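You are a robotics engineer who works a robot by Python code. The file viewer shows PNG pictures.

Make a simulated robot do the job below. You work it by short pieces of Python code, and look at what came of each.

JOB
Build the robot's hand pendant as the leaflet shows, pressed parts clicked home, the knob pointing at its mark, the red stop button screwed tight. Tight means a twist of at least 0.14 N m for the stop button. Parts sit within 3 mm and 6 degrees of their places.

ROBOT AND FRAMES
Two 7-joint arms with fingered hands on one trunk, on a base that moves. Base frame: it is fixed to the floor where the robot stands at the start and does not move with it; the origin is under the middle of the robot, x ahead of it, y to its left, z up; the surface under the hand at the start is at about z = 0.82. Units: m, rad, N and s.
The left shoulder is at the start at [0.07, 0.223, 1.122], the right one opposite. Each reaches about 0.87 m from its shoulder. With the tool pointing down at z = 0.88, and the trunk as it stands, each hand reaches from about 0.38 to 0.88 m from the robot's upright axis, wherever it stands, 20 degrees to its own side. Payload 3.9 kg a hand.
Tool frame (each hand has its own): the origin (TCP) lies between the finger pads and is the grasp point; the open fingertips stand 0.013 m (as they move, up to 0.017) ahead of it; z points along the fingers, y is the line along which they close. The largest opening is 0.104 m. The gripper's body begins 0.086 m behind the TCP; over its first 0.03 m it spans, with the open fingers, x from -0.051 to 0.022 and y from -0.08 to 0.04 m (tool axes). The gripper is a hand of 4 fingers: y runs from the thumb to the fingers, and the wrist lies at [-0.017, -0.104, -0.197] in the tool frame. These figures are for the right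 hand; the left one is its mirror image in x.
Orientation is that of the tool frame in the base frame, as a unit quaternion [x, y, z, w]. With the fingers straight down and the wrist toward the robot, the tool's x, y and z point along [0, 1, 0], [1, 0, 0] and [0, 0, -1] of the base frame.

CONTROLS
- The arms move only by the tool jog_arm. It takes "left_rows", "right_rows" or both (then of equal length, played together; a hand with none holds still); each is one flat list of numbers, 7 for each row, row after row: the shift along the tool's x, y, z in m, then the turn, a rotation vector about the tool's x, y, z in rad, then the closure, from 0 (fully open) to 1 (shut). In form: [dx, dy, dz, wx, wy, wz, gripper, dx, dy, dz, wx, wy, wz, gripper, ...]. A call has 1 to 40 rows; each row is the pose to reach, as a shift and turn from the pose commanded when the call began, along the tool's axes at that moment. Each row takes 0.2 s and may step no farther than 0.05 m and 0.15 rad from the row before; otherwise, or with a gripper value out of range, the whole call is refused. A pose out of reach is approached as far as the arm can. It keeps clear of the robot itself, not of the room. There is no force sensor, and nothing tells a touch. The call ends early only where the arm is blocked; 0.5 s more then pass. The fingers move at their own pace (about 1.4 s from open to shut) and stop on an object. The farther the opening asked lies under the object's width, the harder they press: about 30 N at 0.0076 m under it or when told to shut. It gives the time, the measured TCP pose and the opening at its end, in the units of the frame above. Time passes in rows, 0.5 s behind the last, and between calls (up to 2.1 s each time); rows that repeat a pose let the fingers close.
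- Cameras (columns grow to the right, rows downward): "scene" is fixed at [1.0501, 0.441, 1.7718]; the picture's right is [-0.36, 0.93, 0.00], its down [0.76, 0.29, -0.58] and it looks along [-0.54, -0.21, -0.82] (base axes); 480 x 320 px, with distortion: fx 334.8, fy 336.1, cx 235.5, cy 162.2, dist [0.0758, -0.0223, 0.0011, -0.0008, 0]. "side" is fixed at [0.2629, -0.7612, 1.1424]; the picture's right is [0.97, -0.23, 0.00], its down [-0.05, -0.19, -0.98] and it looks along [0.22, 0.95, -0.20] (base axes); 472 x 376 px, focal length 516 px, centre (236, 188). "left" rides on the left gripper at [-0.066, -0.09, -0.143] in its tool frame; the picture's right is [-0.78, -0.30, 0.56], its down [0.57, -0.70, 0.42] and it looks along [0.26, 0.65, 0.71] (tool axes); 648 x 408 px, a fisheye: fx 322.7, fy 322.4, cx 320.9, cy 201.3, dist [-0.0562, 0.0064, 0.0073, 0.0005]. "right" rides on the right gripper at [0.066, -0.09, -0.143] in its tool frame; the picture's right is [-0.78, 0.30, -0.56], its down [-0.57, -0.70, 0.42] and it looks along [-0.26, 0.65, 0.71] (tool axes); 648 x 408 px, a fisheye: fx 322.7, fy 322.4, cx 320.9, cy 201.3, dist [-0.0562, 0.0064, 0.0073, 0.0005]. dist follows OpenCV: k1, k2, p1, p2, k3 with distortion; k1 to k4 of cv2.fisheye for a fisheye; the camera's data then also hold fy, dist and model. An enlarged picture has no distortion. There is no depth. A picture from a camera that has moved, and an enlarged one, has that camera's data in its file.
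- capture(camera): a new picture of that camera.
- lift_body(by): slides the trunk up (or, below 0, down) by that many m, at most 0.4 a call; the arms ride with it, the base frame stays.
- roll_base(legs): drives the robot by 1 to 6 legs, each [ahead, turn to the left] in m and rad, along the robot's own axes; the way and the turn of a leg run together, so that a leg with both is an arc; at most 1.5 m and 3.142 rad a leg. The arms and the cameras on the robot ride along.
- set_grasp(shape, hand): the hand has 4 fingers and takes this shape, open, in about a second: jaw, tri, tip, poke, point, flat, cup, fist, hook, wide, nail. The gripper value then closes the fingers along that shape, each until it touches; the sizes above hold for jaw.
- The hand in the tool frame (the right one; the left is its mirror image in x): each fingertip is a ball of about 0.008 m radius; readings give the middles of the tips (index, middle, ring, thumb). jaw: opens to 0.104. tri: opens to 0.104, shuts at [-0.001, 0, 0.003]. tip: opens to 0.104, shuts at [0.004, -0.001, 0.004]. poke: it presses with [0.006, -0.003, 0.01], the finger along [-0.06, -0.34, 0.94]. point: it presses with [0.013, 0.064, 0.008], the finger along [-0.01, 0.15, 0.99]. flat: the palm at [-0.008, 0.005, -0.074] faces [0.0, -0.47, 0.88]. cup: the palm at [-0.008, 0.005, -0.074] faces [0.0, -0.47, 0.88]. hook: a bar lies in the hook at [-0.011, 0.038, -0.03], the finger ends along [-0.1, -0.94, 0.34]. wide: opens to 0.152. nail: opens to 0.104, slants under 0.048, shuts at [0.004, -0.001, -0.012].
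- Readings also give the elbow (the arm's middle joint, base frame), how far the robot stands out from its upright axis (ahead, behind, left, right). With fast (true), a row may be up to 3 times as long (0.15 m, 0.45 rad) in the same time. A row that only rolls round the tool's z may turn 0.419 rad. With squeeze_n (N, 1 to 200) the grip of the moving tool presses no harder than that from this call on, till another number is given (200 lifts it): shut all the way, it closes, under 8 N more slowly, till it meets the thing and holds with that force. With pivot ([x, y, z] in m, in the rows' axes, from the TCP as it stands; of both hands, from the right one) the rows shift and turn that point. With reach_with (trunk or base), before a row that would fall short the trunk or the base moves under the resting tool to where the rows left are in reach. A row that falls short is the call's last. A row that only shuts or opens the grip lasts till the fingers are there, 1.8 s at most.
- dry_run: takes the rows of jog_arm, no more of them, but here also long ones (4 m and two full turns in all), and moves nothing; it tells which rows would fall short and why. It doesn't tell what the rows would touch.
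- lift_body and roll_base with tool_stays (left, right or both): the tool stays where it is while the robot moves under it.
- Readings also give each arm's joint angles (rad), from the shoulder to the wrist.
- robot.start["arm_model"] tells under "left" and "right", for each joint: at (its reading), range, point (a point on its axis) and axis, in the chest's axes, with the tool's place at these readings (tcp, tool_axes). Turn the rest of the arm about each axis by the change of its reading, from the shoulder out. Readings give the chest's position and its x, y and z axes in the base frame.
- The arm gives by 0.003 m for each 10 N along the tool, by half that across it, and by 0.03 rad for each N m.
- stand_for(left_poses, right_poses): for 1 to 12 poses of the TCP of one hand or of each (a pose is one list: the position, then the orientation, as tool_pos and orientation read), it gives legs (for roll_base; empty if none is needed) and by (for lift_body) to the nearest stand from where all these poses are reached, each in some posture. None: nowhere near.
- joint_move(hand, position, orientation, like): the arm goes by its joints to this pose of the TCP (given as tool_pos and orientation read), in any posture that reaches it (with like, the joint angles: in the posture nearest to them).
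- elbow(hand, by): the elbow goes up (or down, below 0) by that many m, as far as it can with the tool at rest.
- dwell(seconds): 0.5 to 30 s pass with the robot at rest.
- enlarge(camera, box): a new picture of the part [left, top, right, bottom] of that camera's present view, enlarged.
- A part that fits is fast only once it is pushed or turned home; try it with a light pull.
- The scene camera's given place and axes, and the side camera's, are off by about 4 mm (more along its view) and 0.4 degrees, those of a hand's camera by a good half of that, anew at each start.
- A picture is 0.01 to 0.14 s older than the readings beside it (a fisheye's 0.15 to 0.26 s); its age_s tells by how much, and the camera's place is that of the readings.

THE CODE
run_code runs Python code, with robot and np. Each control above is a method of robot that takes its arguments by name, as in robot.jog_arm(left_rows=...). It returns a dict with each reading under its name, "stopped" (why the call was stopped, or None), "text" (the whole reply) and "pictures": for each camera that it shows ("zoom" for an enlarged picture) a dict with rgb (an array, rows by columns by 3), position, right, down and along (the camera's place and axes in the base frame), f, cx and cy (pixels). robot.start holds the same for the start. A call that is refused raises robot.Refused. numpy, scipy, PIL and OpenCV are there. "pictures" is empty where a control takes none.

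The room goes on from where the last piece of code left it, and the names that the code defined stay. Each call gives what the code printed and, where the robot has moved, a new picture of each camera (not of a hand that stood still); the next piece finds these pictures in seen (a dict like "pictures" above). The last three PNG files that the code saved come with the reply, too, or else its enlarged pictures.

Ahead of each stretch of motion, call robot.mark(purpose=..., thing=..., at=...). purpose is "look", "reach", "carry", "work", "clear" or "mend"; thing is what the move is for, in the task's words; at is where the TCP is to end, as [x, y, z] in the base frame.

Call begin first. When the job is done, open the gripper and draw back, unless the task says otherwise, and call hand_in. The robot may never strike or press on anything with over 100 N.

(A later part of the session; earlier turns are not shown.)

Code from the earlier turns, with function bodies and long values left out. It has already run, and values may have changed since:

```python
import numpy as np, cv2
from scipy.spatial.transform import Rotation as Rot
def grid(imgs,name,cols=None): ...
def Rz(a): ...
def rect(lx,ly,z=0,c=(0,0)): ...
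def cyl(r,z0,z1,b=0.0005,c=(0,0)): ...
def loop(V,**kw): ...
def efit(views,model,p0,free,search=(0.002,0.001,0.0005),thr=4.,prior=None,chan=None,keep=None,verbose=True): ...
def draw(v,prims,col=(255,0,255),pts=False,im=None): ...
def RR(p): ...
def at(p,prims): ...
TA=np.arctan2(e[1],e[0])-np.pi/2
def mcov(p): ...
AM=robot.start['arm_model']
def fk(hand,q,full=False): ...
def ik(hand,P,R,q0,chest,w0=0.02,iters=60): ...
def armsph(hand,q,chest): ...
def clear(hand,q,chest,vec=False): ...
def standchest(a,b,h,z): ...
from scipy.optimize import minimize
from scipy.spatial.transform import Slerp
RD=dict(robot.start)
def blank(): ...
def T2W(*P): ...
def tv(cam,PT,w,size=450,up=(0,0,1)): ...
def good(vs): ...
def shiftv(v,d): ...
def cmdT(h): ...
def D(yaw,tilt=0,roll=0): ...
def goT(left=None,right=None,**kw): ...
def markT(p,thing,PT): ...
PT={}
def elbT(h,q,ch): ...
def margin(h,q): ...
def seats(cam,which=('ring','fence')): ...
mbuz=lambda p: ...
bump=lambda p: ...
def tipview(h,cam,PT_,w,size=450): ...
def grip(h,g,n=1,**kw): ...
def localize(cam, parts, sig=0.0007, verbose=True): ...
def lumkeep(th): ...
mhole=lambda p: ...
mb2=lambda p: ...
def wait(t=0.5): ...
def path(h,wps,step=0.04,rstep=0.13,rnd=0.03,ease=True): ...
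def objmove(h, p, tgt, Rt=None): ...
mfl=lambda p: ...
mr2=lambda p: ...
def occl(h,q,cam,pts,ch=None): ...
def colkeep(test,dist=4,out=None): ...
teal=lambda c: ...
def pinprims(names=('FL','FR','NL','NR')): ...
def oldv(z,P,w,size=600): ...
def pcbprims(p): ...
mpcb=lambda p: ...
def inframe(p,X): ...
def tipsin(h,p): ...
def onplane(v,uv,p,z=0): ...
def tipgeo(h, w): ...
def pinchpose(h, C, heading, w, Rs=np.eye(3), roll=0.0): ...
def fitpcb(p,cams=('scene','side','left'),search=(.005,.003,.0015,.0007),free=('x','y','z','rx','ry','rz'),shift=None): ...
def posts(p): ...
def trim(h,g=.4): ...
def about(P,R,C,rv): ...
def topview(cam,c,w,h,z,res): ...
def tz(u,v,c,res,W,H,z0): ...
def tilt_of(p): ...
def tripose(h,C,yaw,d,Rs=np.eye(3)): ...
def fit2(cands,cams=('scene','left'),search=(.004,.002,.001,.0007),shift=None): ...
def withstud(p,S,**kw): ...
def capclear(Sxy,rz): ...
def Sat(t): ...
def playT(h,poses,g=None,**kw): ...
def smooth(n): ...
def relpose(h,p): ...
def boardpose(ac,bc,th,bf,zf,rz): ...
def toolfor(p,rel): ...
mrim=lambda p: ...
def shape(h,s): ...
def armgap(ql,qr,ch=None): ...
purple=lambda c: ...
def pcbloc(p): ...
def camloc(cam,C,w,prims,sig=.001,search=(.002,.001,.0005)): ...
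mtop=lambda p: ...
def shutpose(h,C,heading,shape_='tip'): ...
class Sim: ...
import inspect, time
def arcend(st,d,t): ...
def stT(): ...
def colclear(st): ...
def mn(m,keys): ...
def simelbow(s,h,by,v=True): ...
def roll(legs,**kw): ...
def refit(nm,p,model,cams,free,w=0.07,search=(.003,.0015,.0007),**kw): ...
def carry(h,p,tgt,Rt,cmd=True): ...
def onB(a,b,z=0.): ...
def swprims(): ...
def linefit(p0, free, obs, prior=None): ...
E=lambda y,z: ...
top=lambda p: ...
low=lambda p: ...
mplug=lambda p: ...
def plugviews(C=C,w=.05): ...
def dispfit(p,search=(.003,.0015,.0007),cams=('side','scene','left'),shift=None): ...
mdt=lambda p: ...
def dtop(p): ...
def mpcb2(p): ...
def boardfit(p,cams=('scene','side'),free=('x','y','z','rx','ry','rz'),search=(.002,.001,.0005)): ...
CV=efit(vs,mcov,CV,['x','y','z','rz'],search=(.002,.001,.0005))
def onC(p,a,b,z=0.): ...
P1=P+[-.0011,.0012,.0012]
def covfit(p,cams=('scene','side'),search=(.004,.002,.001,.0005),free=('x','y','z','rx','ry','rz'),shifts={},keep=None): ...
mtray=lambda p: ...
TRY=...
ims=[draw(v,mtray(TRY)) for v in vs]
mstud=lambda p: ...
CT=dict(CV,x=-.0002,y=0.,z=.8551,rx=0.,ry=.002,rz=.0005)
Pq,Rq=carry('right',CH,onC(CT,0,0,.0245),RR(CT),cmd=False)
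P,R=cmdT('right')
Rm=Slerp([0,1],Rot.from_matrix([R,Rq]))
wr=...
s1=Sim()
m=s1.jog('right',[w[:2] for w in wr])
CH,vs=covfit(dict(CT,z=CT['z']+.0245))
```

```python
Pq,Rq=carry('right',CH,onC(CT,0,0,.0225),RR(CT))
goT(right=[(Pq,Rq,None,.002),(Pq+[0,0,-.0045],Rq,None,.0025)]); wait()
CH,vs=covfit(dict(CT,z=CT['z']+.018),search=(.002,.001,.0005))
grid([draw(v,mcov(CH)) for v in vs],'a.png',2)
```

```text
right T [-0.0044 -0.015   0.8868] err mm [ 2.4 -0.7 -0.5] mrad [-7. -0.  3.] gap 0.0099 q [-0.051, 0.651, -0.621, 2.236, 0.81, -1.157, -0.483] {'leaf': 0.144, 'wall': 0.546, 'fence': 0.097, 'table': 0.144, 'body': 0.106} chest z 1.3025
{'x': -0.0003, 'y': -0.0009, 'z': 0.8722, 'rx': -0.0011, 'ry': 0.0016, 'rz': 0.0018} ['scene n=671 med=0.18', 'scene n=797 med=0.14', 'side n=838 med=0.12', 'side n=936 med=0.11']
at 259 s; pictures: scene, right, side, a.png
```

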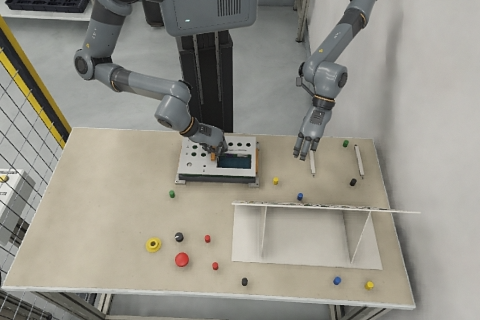

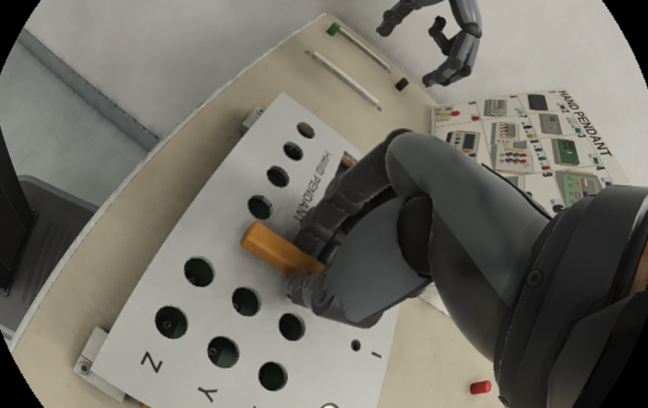

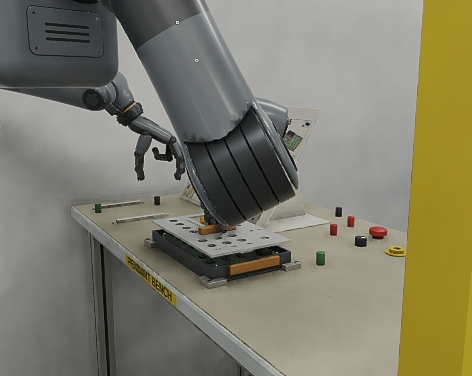

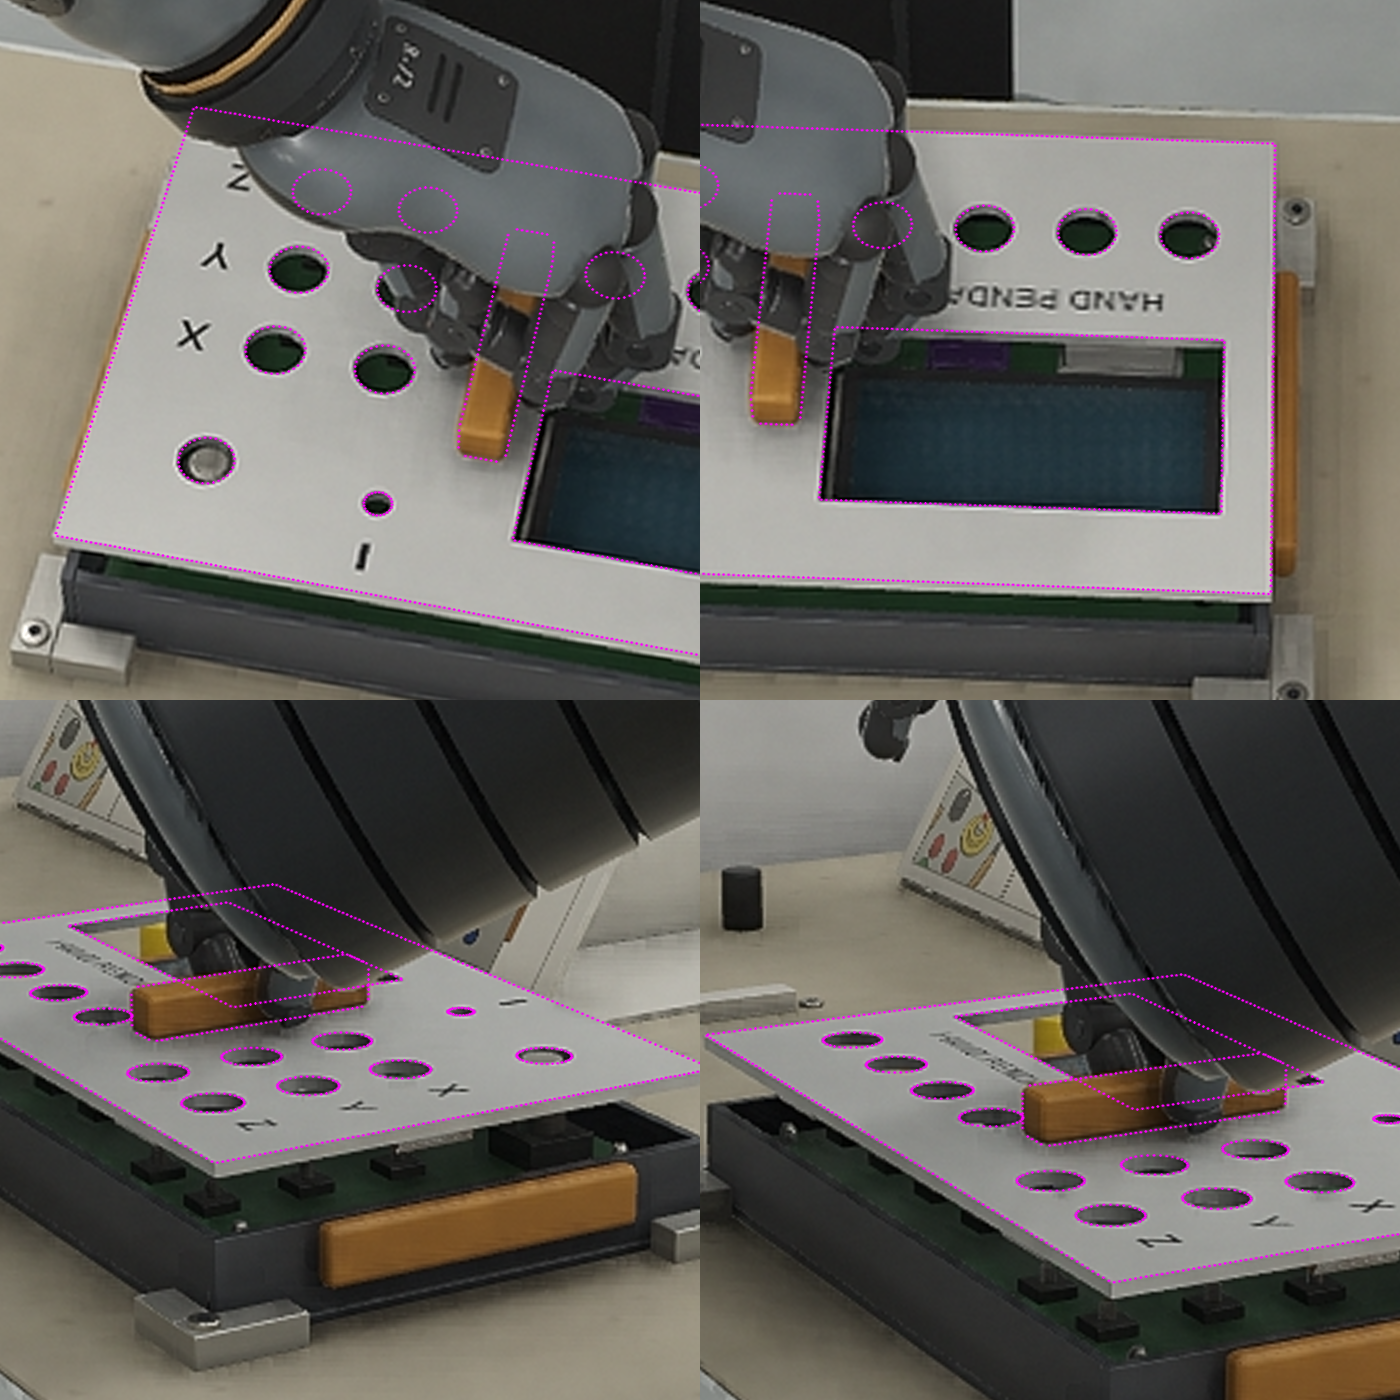

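```python
Pq,Rq=carry('right',CH,onC(CT,0,0,.016),RR(CT))
goT(right=[(Pq,Rq,None,.001),(Pq+[0,0,-.0095],Rq,None,.0025)]); wait()
CH,vs=covfit(dict(CT,z=CT['z']+.0065),search=(.002,.001,.0005))
grid([draw(v,mcov(CH)) for v in vs],'a.png',2)
```

```text
right T [-0.0054 -0.0148  0.8751] err mm [ 1.4 -1.4 -1.6] mrad [-8. -1.  4.] gap 0.0099 q [-0.052, 0.642, -0.635, 2.204, 0.801, -1.133, -0.499] {'leaf': 0.138, 'wall': 0.544, 'fence': 0.099, 'table': 0.142, 'body': 0.106} chest z 1.3025
{'x': -0.0003, 'y': 0.0005, 'z': 0.8608, 'rx': -0.0012, 'ry': 0.0019, 'rz': 0.0025} ['scene n=648 med=0.21', 'scene n=807 med=0.13', 'side n=853 med=0.11', 'side n=953 med=0.11']
at 261 s; pictures: scene, right, side, a.png
```

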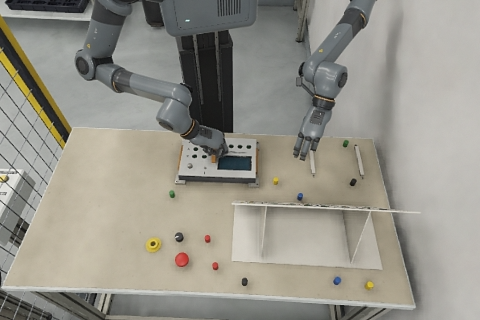

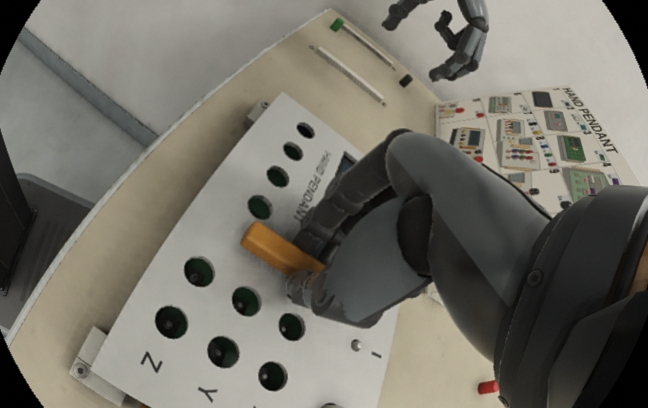

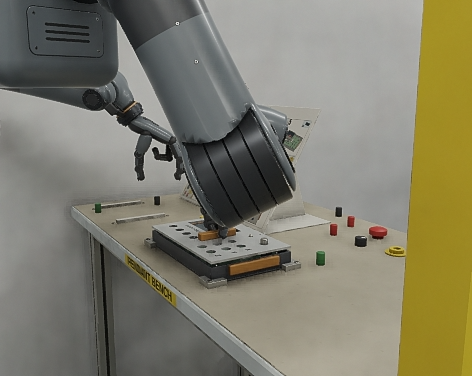

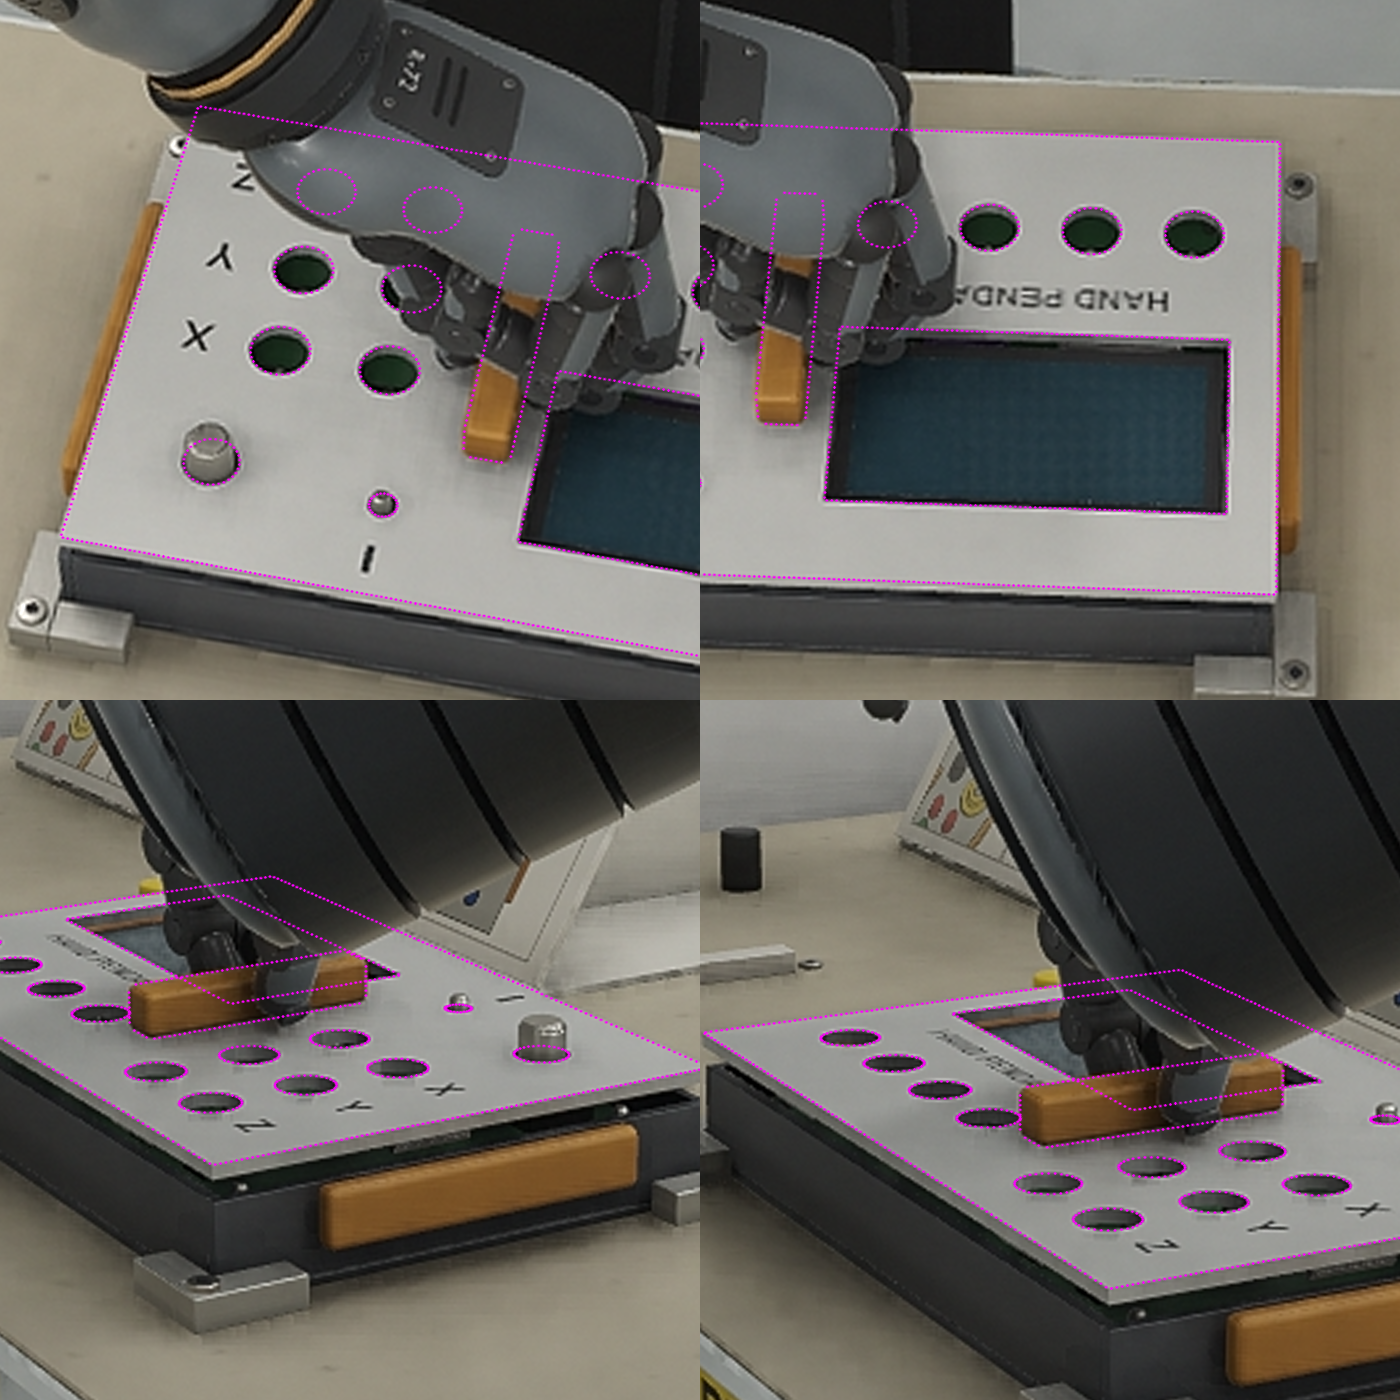

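```python
Pq,Rq=carry('right',CH,onC(CT,0,0,.005),RR(CT))
goT(right=[(Pq,Rq,None,.001),(Pq+[0,0,-.0048],Rq,None,.002)]); wait()
CH,vs=covfit(dict(CT,z=CT['z']+.0013),search=(.0015,.0007,.0005))
def seam(): return [tv('side',X,.05,500)['rgb'] for X in((-.08,-.12,.851),(.075,-.125,.851),(-.08,.115,.851))]
SE0=seam(); grid(SE0,'a.png',3)
```

```text
right T [-0.004  -0.0147  0.8708] err mm [ 2.7 -0.8 -0.3] mrad [ 1. -2. -4.] gap 0.0099 q [-0.061, 0.641, -0.634, 2.196, 0.801, -1.114, -0.506] {'leaf': 0.136, 'wall': 0.545, 'fence': 0.099, 'table': 0.143, 'body': 0.106} chest z 1.3026
{'x': 0.0001, 'y': -0.0002, 'z': 0.8565, 'rx': 0.0011, 'ry': 0.0006, 'rz': 0.0} ['scene n=658 med=0.18', 'scene n=790 med=0.15', 'side n=869 med=0.12', 'side n=950 med=0.12']
at 262 s; pictures: scene, right, side, a.png
```

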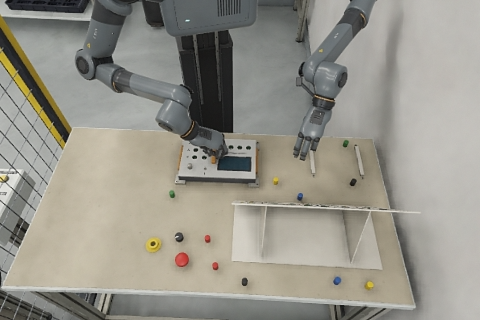

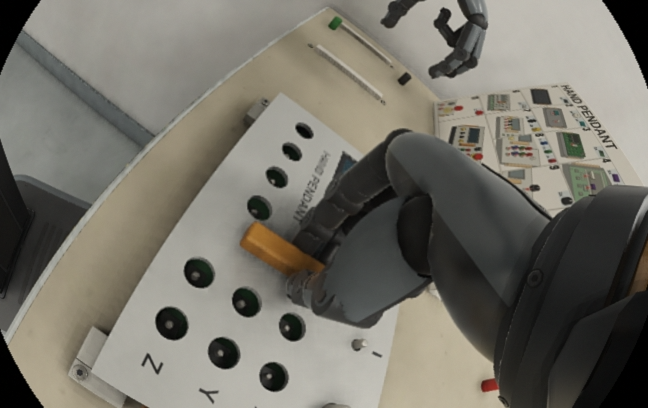

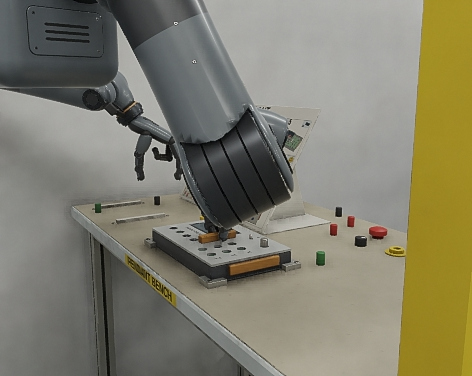

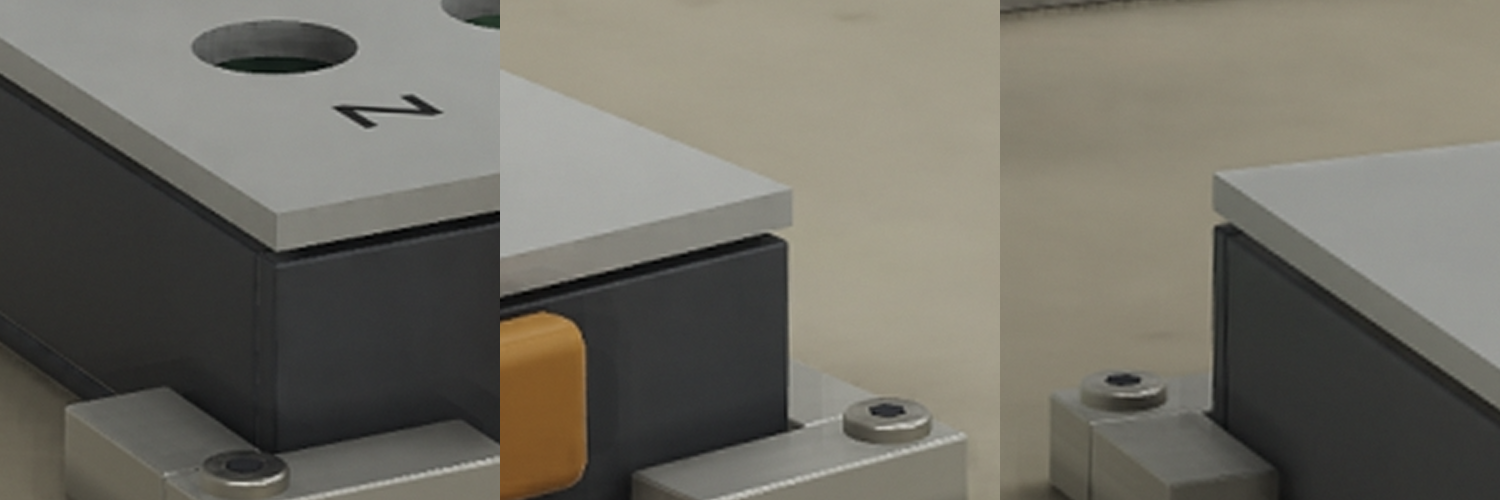

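```python
P0c,R0c=cmdT('right')
markT('work','cover',P0c-[0,0,.002])
playT('right',[(P0c+[-.0002*k,0,-.001*k],R0c) for k in(2,4.5,7,9.5,11,11)],g=[1.]*6)
SE1=seam(); print(RD['right_fingertips']); grid(SE0+SE1,'a.png',3)
```

```text
right T [-0.0055 -0.0147  0.8694] err mm [ 3.4 -0.8  9.3] mrad [  2. -10.  -6.] gap 0.01 q [-0.065, 0.639, -0.642, 2.19, 0.787, -1.103, -0.51] {'leaf': 0.136, 'wall': 0.545, 'fence': 0.098, 'table': 0.14, 'body': 0.105} chest z 1.3019
[[0.0077, 0.0106, 0.0046], [-0.011, 0.0099, 0.002], [-0.0297, -0.005, -0.064], [-0.0006, -0.0151, 0.0017]]
at 264 s; pictures: scene, side, a.png
```

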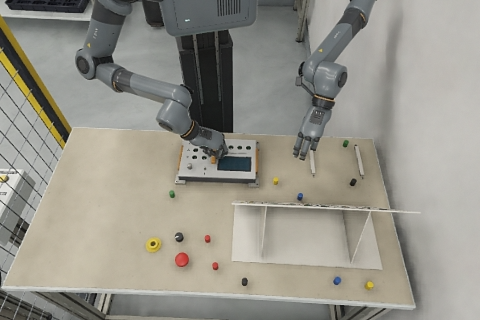

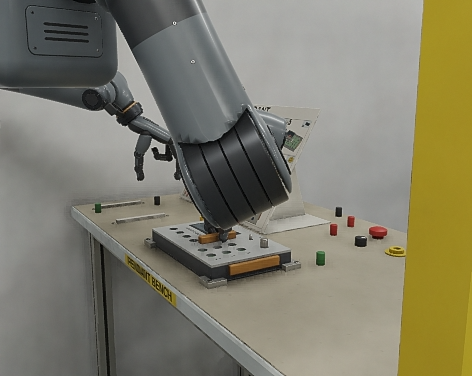

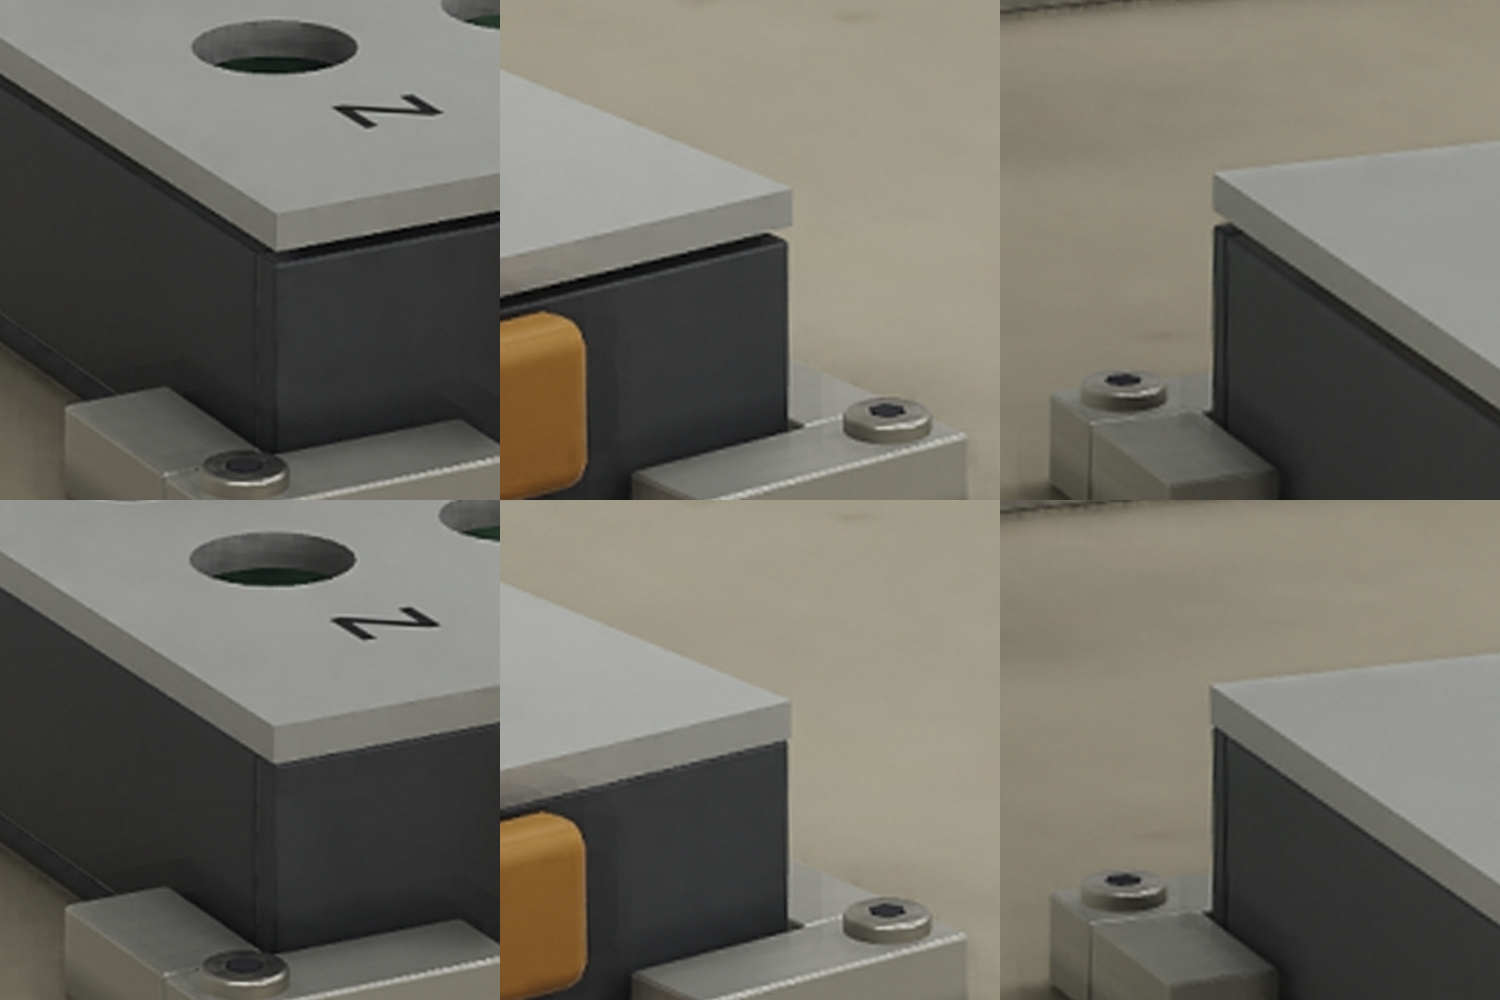

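```python
playT('right',[(P0c+[-.0002*max(k,0),0,-.001*k],R0c) for k in(8,4,1,-.8,-.8)],g=[1.]*5); wait()
SE2=seam(); grid(SE1+SE2,'a.png',3)
```

```text
right T [-0.0051 -0.014   0.8695] err mm [ 1.7 -0.1 -2.4] mrad [-0.  2. -4.] gap 0.0099 q [-0.059, 0.644, -0.635, 2.194, 0.805, -1.114, -0.504] {'leaf': 0.135, 'wall': 0.545, 'fence': 0.099, 'table': 0.142, 'body': 0.107} chest z 1.3021
at 265 s; pictures: scene, side, a.png
```

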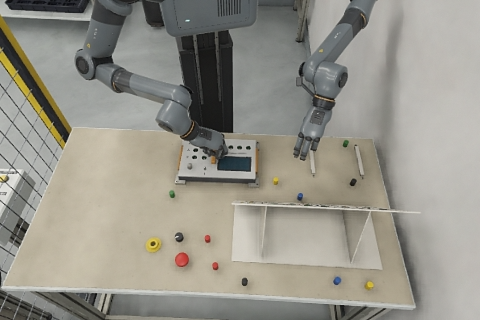

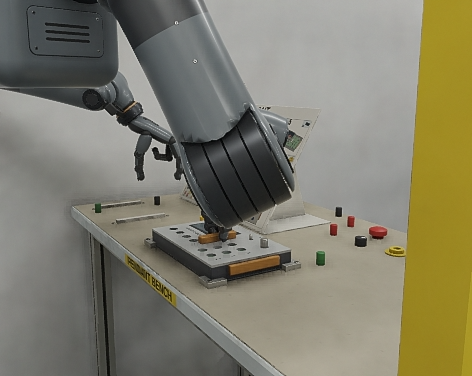

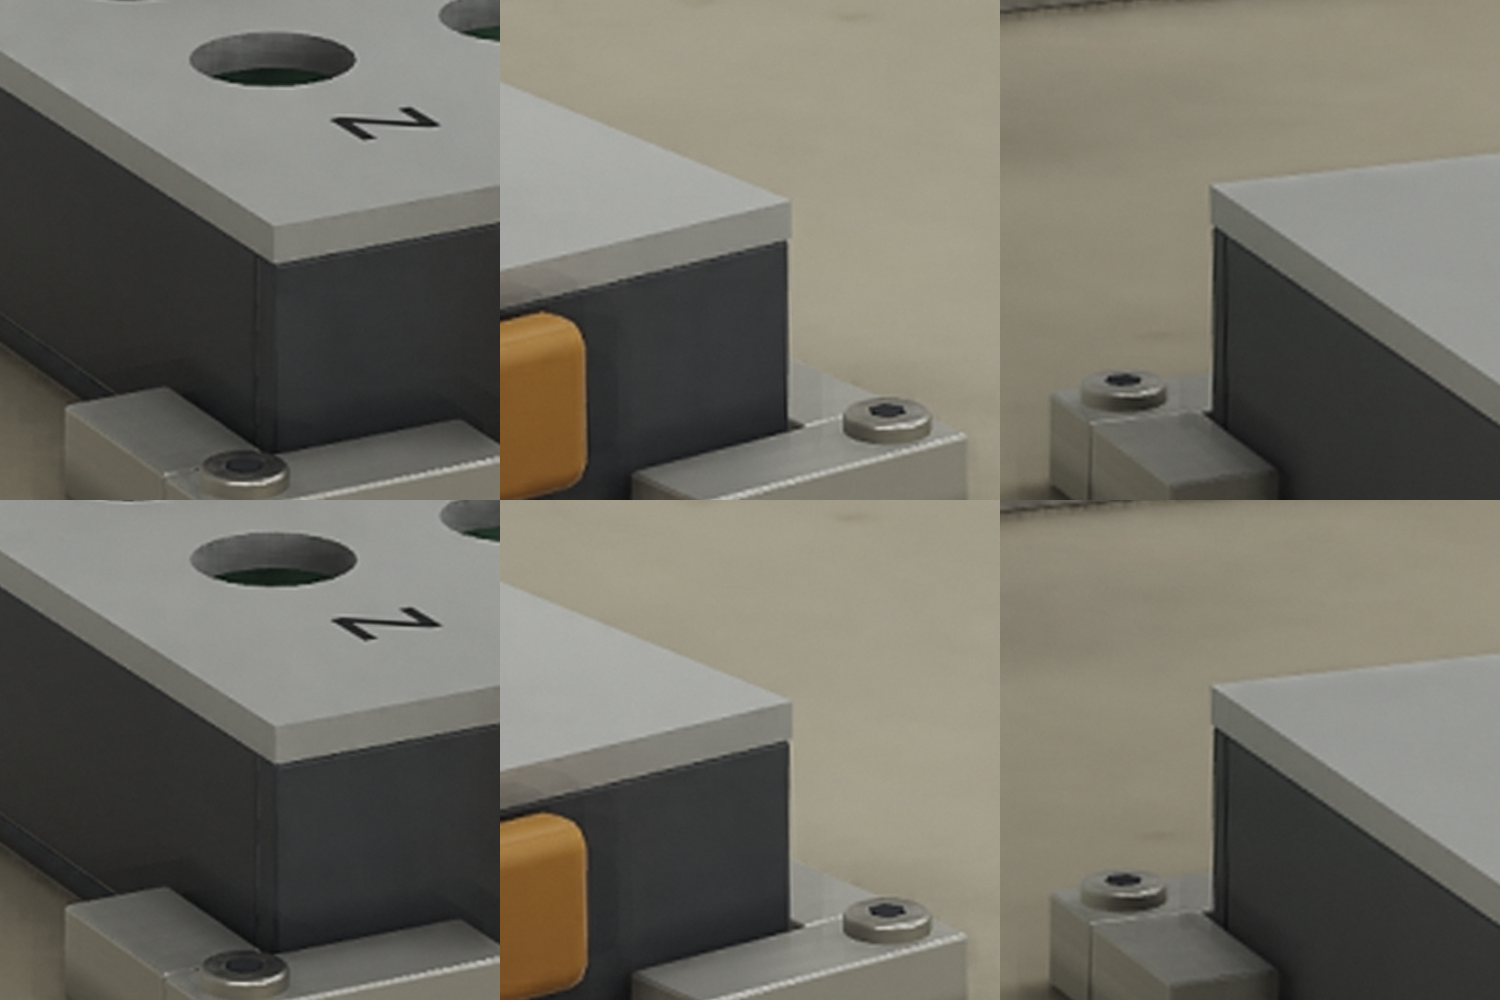

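```python
def capgrip(h,p,yaw,zg=.0205): return tripose(h,(p['x'],p['y'],p['z']+zg),yaw,.016)
for h in('left','right'):
    P,R=tripose(h,(0,0,0),0,.016); print(h,P*1e3,np.round(R,3).tolist())
ZC=.8551; ZS=.8411+.0038
def hole(a,b,z=ZS): X=onC(CT,a,b); return dict(x=X[0],y=X[1],z=z)
ptsR=np.array([[-.044,b,.86] for b in(.01,.04,.07,.10)])
P,R=cmdT('right')
for a,b,yw in((.05,-.24,45),(.10,-.26,45),(.10,-.30,45),(.05,-.28,30),(.12,-.24,65),(.15,-.22,70)):
    s1=Sim(); m=s1.jog('right',[(P+[0,0,.045],R),((a,b,.93),D(yw))],v=False)
    G=capgrip('left',PT['yelN'],10); s1.jog('left',[(G[0]+[0,0,.04],G[1]),G],v=False)
    G2=capgrip('left',hole(-.044,.010),20); m2=s1.jog('left',[(G[0]+[0,0,.06],G[1]),(G2[0]+[0,0,.03],G2[1]),G2],v=False)
    print(a,b,yw,'fence',m['r.fence'],'lim',m['r.lim'],'occ',occl('right',s1.q['right'],'side',ptsR),'arms',m2['arms'],'l.body',m2['l.body'],m2['l.lim'])
for yw in(-30,-10,10,30):
    s1=Sim(); s1.jog('right',[(P+[0,0,.045],R),((.1,-.28,.93),D(45))],v=False); G=capgrip('left',PT['yelN'],yw); m=s1.jog('left',[(G[0]+[0,0,.04],G[1]),G],v=False)
    G2=capgrip('left',hole(-.044,.010),yw); m2=s1.jog('left',[(G[0]+[0,0,.06],G[1]),(G2[0]+[0,0,.03],G2[1]),G2],v=False)
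    print(yw,m['l.leaf'],m['l.wall'],m['l.body'],'|',m2['l.body'],m2['l.lim'],np.round(s1.q['left'],2),occl('left',s1.q['left'],'scene',ptsR[:1]))
blank()
```

```text
left [-1.7191 -1.2     3.4705] [[0.0, 1.0, 0.017], [1.0, 0.0, 0.0], [0.0, 0.017, -1.0]]
right [-1.7191  1.2     3.4705] [[0.0, 1.0, 0.017], [1.0, 0.0, 0.0], [0.0, 0.017, -1.0]]
0.05 -0.24 45 fence 0.054 lim 0.06 occ [0.035, 0.03, 0.025, 0.021] arms 0.139 l.body 0.019 0.4
0.1 -0.26 45 fence 0.048 lim 0.13 occ [0.017, 0.013, 0.01, 0.007] arms 0.178 l.body 0.019 0.4
0.1 -0.3 45 fence 0.043 lim 0.13 occ [0.027, 0.023, 0.02, 0.017] arms 0.214 l.body 0.019 0.4
0.05 -0.28 30 fence 0.059 lim 0.04 occ [0.048, 0.044, 0.04, 0.037] arms 0.148 l.body 0.019 0.4
0.12 -0.24 65 fence 0.024 lim 0.18 occ [0.038, 0.038, 0.037, 0.037] arms 0.21 l.body 0.019 0.4
0.15 -0.22 70 fence 0.035 lim 0.2 occ [0.057, 0.057, 0.058, 0.06] arms 0.219 l.body 0.019 0.4
-30 0.041 0.073 0.193 | 0.036 0.27 [ 0.16  0.63 -1.2   2.16  0.01 -1.03  0.58] [-0.007]
-10 0.047 0.077 0.162 | 0.022 0.31 [ 0.09  0.53 -1.24  2.11 -0.27 -1.2   0.92] [-0.007]
10 0.05 0.079 0.137 | 0.02 0.38 [ 0.08  0.41 -1.28  2.03 -0.43 -1.42  1.23] [-0.002]
30 0.05 0.077 0.121 | 0.02 0.28 [ 0.09  0.28 -1.3   1.93 -0.5  -1.65  1.51] [-0.007]
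at 265 s; pictures: a.png
```

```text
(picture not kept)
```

```python
for dz in(0,.05,.09):
  for yw in(-30,0,25):
    s1=Sim(); s1.jog('right',[(P+[0,0,.045],R),((.08,-.27,.93),D(40))],v=False)
    if dz: s1.lift(dz,v=False)
    G=capgrip('left',PT['yelN'],yw); m=s1.jog('left',[(G[0]+[0,0,.04],G[1]),G],v=False)
    G2=capgrip('left',hole(-.044,.010),yw); m2=s1.jog('left',[(G[0]+[0,0,.06],G[1]),(G2[0]+[0,0,.03],G2[1]),G2],v=False)
    d=clear('left',s1.q['left'],s1.ch(),vec=True)['body']; C_,r_,n_=armsph('left',s1.q['left'],s1.ch()); i=int(np.argmin(d))+4
    print(dz,yw,m['l.leaf'],m['l.wall'],'|',m2['l.body'],round(d.min(),3),i,n_,((C_[i]-s1.ch()[0])@s1.ch()[1]).round(3),np.round(s1.q['left'],2))
blank()
```

```text
0 -30 0.041 0.073 | 0.036 0.046 14 23 [ 0.195  0.154 -0.265] [ 0.16  0.63 -1.2   2.16  0.01 -1.03  0.58]
0 0 0.051 0.079 | 0.022 0.039 14 23 [ 0.165  0.111 -0.282] [ 0.08  0.47 -1.26  2.07 -0.36 -1.3   1.08]
0 25 0.05 0.078 | 0.019 0.039 19 23 [ 0.188 -0.046 -0.276] [ 0.09  0.32 -1.3   1.95 -0.49 -1.59  1.44]
0.05 -30 0.041 0.074 | 0.051 0.067 14 23 [ 0.185  0.148 -0.301] [ 0.07  0.57 -1.18  2.01 -0.04 -0.9   0.52]
0.05 0 0.051 0.079 | 0.049 0.067 13 23 [ 0.143  0.133 -0.316] [-0.02  0.42 -1.2   1.92 -0.44 -1.14  1.06]
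0.05 25 0.05 0.079 | 0.056 0.07 9 23 [ 0.112  0.173 -0.32 ] [-0.01  0.27 -1.24  1.8  -0.58 -1.43  1.45]
0.09 -30 0.041 0.073 | 0.07 0.087 13 23 [ 0.168  0.168 -0.325] [ 0.02  0.5  -1.15  1.87 -0.07 -0.8   0.48]
0.09 0 0.051 0.077 | 0.073 0.089 12 23 [ 0.122  0.153 -0.336] [-0.09  0.36 -1.15  1.77 -0.51 -1.01  1.05]
0.09 25 0.05 0.081 | 0.07 0.07 4 23 [ 0.06   0.254 -0.23 ] [-0.07  0.23 -1.2   1.66 -0.65 -1.3   1.46]
at 265 s; pictures: a.png
```

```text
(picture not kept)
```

```python
def optgrasp(h,nm,st0,free_st=True,n=12,zr=(1.2,1.48),bnd=None,seed=1):
    rg=np.array(AM[h]['range']); rs=np.random.default_rng(seed); out=[]
    p=PT[nm]
    def unpack(x): return x[:7],x[7],x[8],(x[9],x[10],x[11])
    def eq(x):
        q,yw,z,st=unpack(x); ch=standchest(*st,z); G,Rg=capgrip(h,p,np.degrees(yw)); P,R=fk(h,q); P=ch[1]@P+ch[0]; R=ch[1]@R
        return np.r_[P-T2W(G),.2*Rot.from_matrix(R@(Rz(TA)@Rg).T).as_rotvec()]
    def ineq(x):
        q,yw,z,st=unpack(x); ch=standchest(*st,z); d=clear(h,q,ch,vec=True)
        return np.r_[d['leaf'],d['wall'],d['fence'],d['body']+.02,(q-rg[:,0])*.3,(rg[:,1]-q)*.3,(q[3]-.3)*.3]-x[12]
    def col(x): return colclear(x[9:12])-.035
    B=bnd or [(s_,s_) for s_ in st0]
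    for k in range(n):
        yw=rs.uniform(-np.pi,np.pi); z=rs.uniform(*zr); ch=standchest(*st0,z); G,Rg=capgrip(h,p,np.degrees(yw))
        q,e=ik(h,T2W(G),Rz(TA)@Rg,rg[:,0]+(rg[:,1]-rg[:,0])*rs.uniform(.15,.85,7),ch,iters=30)
        x0=np.r_[q,yw,z,st0,0.]
        s=minimize(lambda x:-x[12],x0,jac=lambda x:-np.eye(13)[12],method='SLSQP',bounds=[tuple(r) for r in rg]+[(-7,7),zr]+B+[(-.2,.08)],constraints=[dict(type='eq',fun=eq),dict(type='ineq',fun=ineq),dict(type='ineq',fun=col)],options=dict(maxiter=45))
        if np.abs(eq(s.x)).max()<1e-3 and ineq(s.x).min()>-1e-3: out.append(s.x)
    out.sort(key=lambda x:-x[12]); seen_=[]
    for x in out:
        if any(np.linalg.norm(x[:7]-y[:7])<.3 for y in seen_): continue
        seen_.append(x); ch=standchest(*x[9:12],x[8])
        if len(seen_)<=4: print(h,nm,'c %.3f'%x[12],'yaw %.0f'%((np.degrees(x[7])+180)%360-180),'z %.2f'%x[8],'st',x[9:12].round(3),'q',x[:7].round(2),'elb',elbT(h,x[:7],ch).round(2))
    return seen_
t0=time.time()
OY=optgrasp('left','yelF',(-.14,-.03,0),bnd=[(-.25,-.11),(-.15,.15),(-.6,.3)],n=14); print(time.time()-t0)
blank()
```

```text
left yelF c 0.042 yaw 100 z 1.48 st [-0.187  0.056 -0.564] q [ 0.33  1.01 -1.1   0.67 -2.11  1.04 -0.84] elb [0.19 0.35 1.32]
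left yelF c 0.042 yaw 100 z 1.38 st [-0.19   0.036 -0.475] q [ 0.65  1.32 -1.55  1.08 -1.88  1.09 -0.74] elb [0.2  0.38 1.32]
left yelF c 0.029 yaw -161 z 1.23 st [-0.179  0.148 -0.452] q [ 1.38  0.36  2.37  1.01 -1.91 -1.71  2.83] elb [0.27 0.24 1.19]
left yelF c 0.029 yaw -162 z 1.38 st [-0.157  0.15  -0.326] q [ 0.67  0.83 -1.17  0.4  -1.29  1.59  0.15] elb [0.21 0.45 1.23]
8.668867826461792
at 265 s; pictures: a.png
```

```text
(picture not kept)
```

```python
t0=time.time()
OYr=optgrasp('right','yelF',(-.2,.1,.8),bnd=[(-.3,-.11),(-.1,.2),(0,1.3)],n=10); print(time.time()-t0)
OB=optgrasp('left','bluF',(-.14,-.03,0),bnd=[(-.25,-.11),(-.15,.15),(-.6,.3)],n=12); print(time.time()-t0)
OBr=optgrasp('right','bluF',(-.2,.1,.8),bnd=[(-.3,-.11),(-.1,.2),(0,1.3)],n=10); print(time.time()-t0)
blank()
```

```text
right yelF c 0.064 yaw 113 z 1.42 st [-0.238  0.2    0.991] q [ 0.77  0.89 -1.41  0.72  2.65 -0.75 -1.74] elb [0.25 0.2  1.29]
right yelF c 0.031 yaw -155 z 1.22 st [-0.236  0.2    0.97 ] q [ 1.28  0.79 -2.37  0.46 -0.32  1.7   0.15] elb [0.25 0.28 1.18]
right yelF c 0.024 yaw 157 z 1.32 st [-0.23   0.2    0.917] q [1.19 0.34 2.49 0.68 1.62 1.55 0.36] elb [0.21 0.3  1.22]
right yelF c 0.006 yaw -68 z 1.25 st [-0.208  0.166  0.736] q [ 1.53  0.26 -2.51  0.55 -0.94  1.43 -0.78] elb [0.2  0.27 1.23]
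9.389219522476196
left bluF c 0.042 yaw -156 z 1.25 st [-0.175  0.049 -0.468] q [ 1.34  0.44  2.43  1.   -1.91 -1.67  2.86] elb [0.28 0.15 1.2 ]
left bluF c 0.021 yaw 85 z 1.48 st [-0.178  0.028 -0.402] q [ 0.43  0.91 -1.09  0.91 -2.46  1.14 -0.83] elb [0.17 0.34 1.31]
left bluF c 0.021 yaw 85 z 1.34 st [-0.142 -0.075 -0.205] q [ 0.82  1.33 -1.55  1.4  -2.2   1.15 -0.82] elb [0.16 0.35 1.31]
left bluF c -0.006 yaw -95 z 1.20 st [-0.188  0.091 -0.023] q [ 0.71  1.02 -0.86  1.06 -1.15  1.33  1.43] elb [0.07 0.52 1.1 ]
18.23464798927307
right bluF c 0.040 yaw -108 z 1.23 st [-0.231  0.2    0.694] q [ 1.51  0.55 -2.37  0.72 -0.86  1.57 -0.36] elb [0.23 0.22 1.23]
right bluF c 0.040 yaw -108 z 1.29 st [-0.207  0.177  0.692] q [ 1.31  0.4  -2.16  0.47 -1.03  1.61 -0.34] elb [0.23 0.22 1.22]
right bluF c 0.035 yaw 95 z 1.47 st [-0.289  0.199  1.05 ] q [ 0.52  0.87 -1.12  0.47  2.7  -0.75 -1.8 ] elb [0.18 0.18 1.3 ]
right bluF c 0.033 yaw -133 z 1.25 st [-0.239  0.2    0.998] q [ 1.36  1.09 -2.03  1.23  2.25 -1.47 -2.84] elb [0.27 0.23 1.27]
25.838857889175415
at 265 s; pictures: a.png
```

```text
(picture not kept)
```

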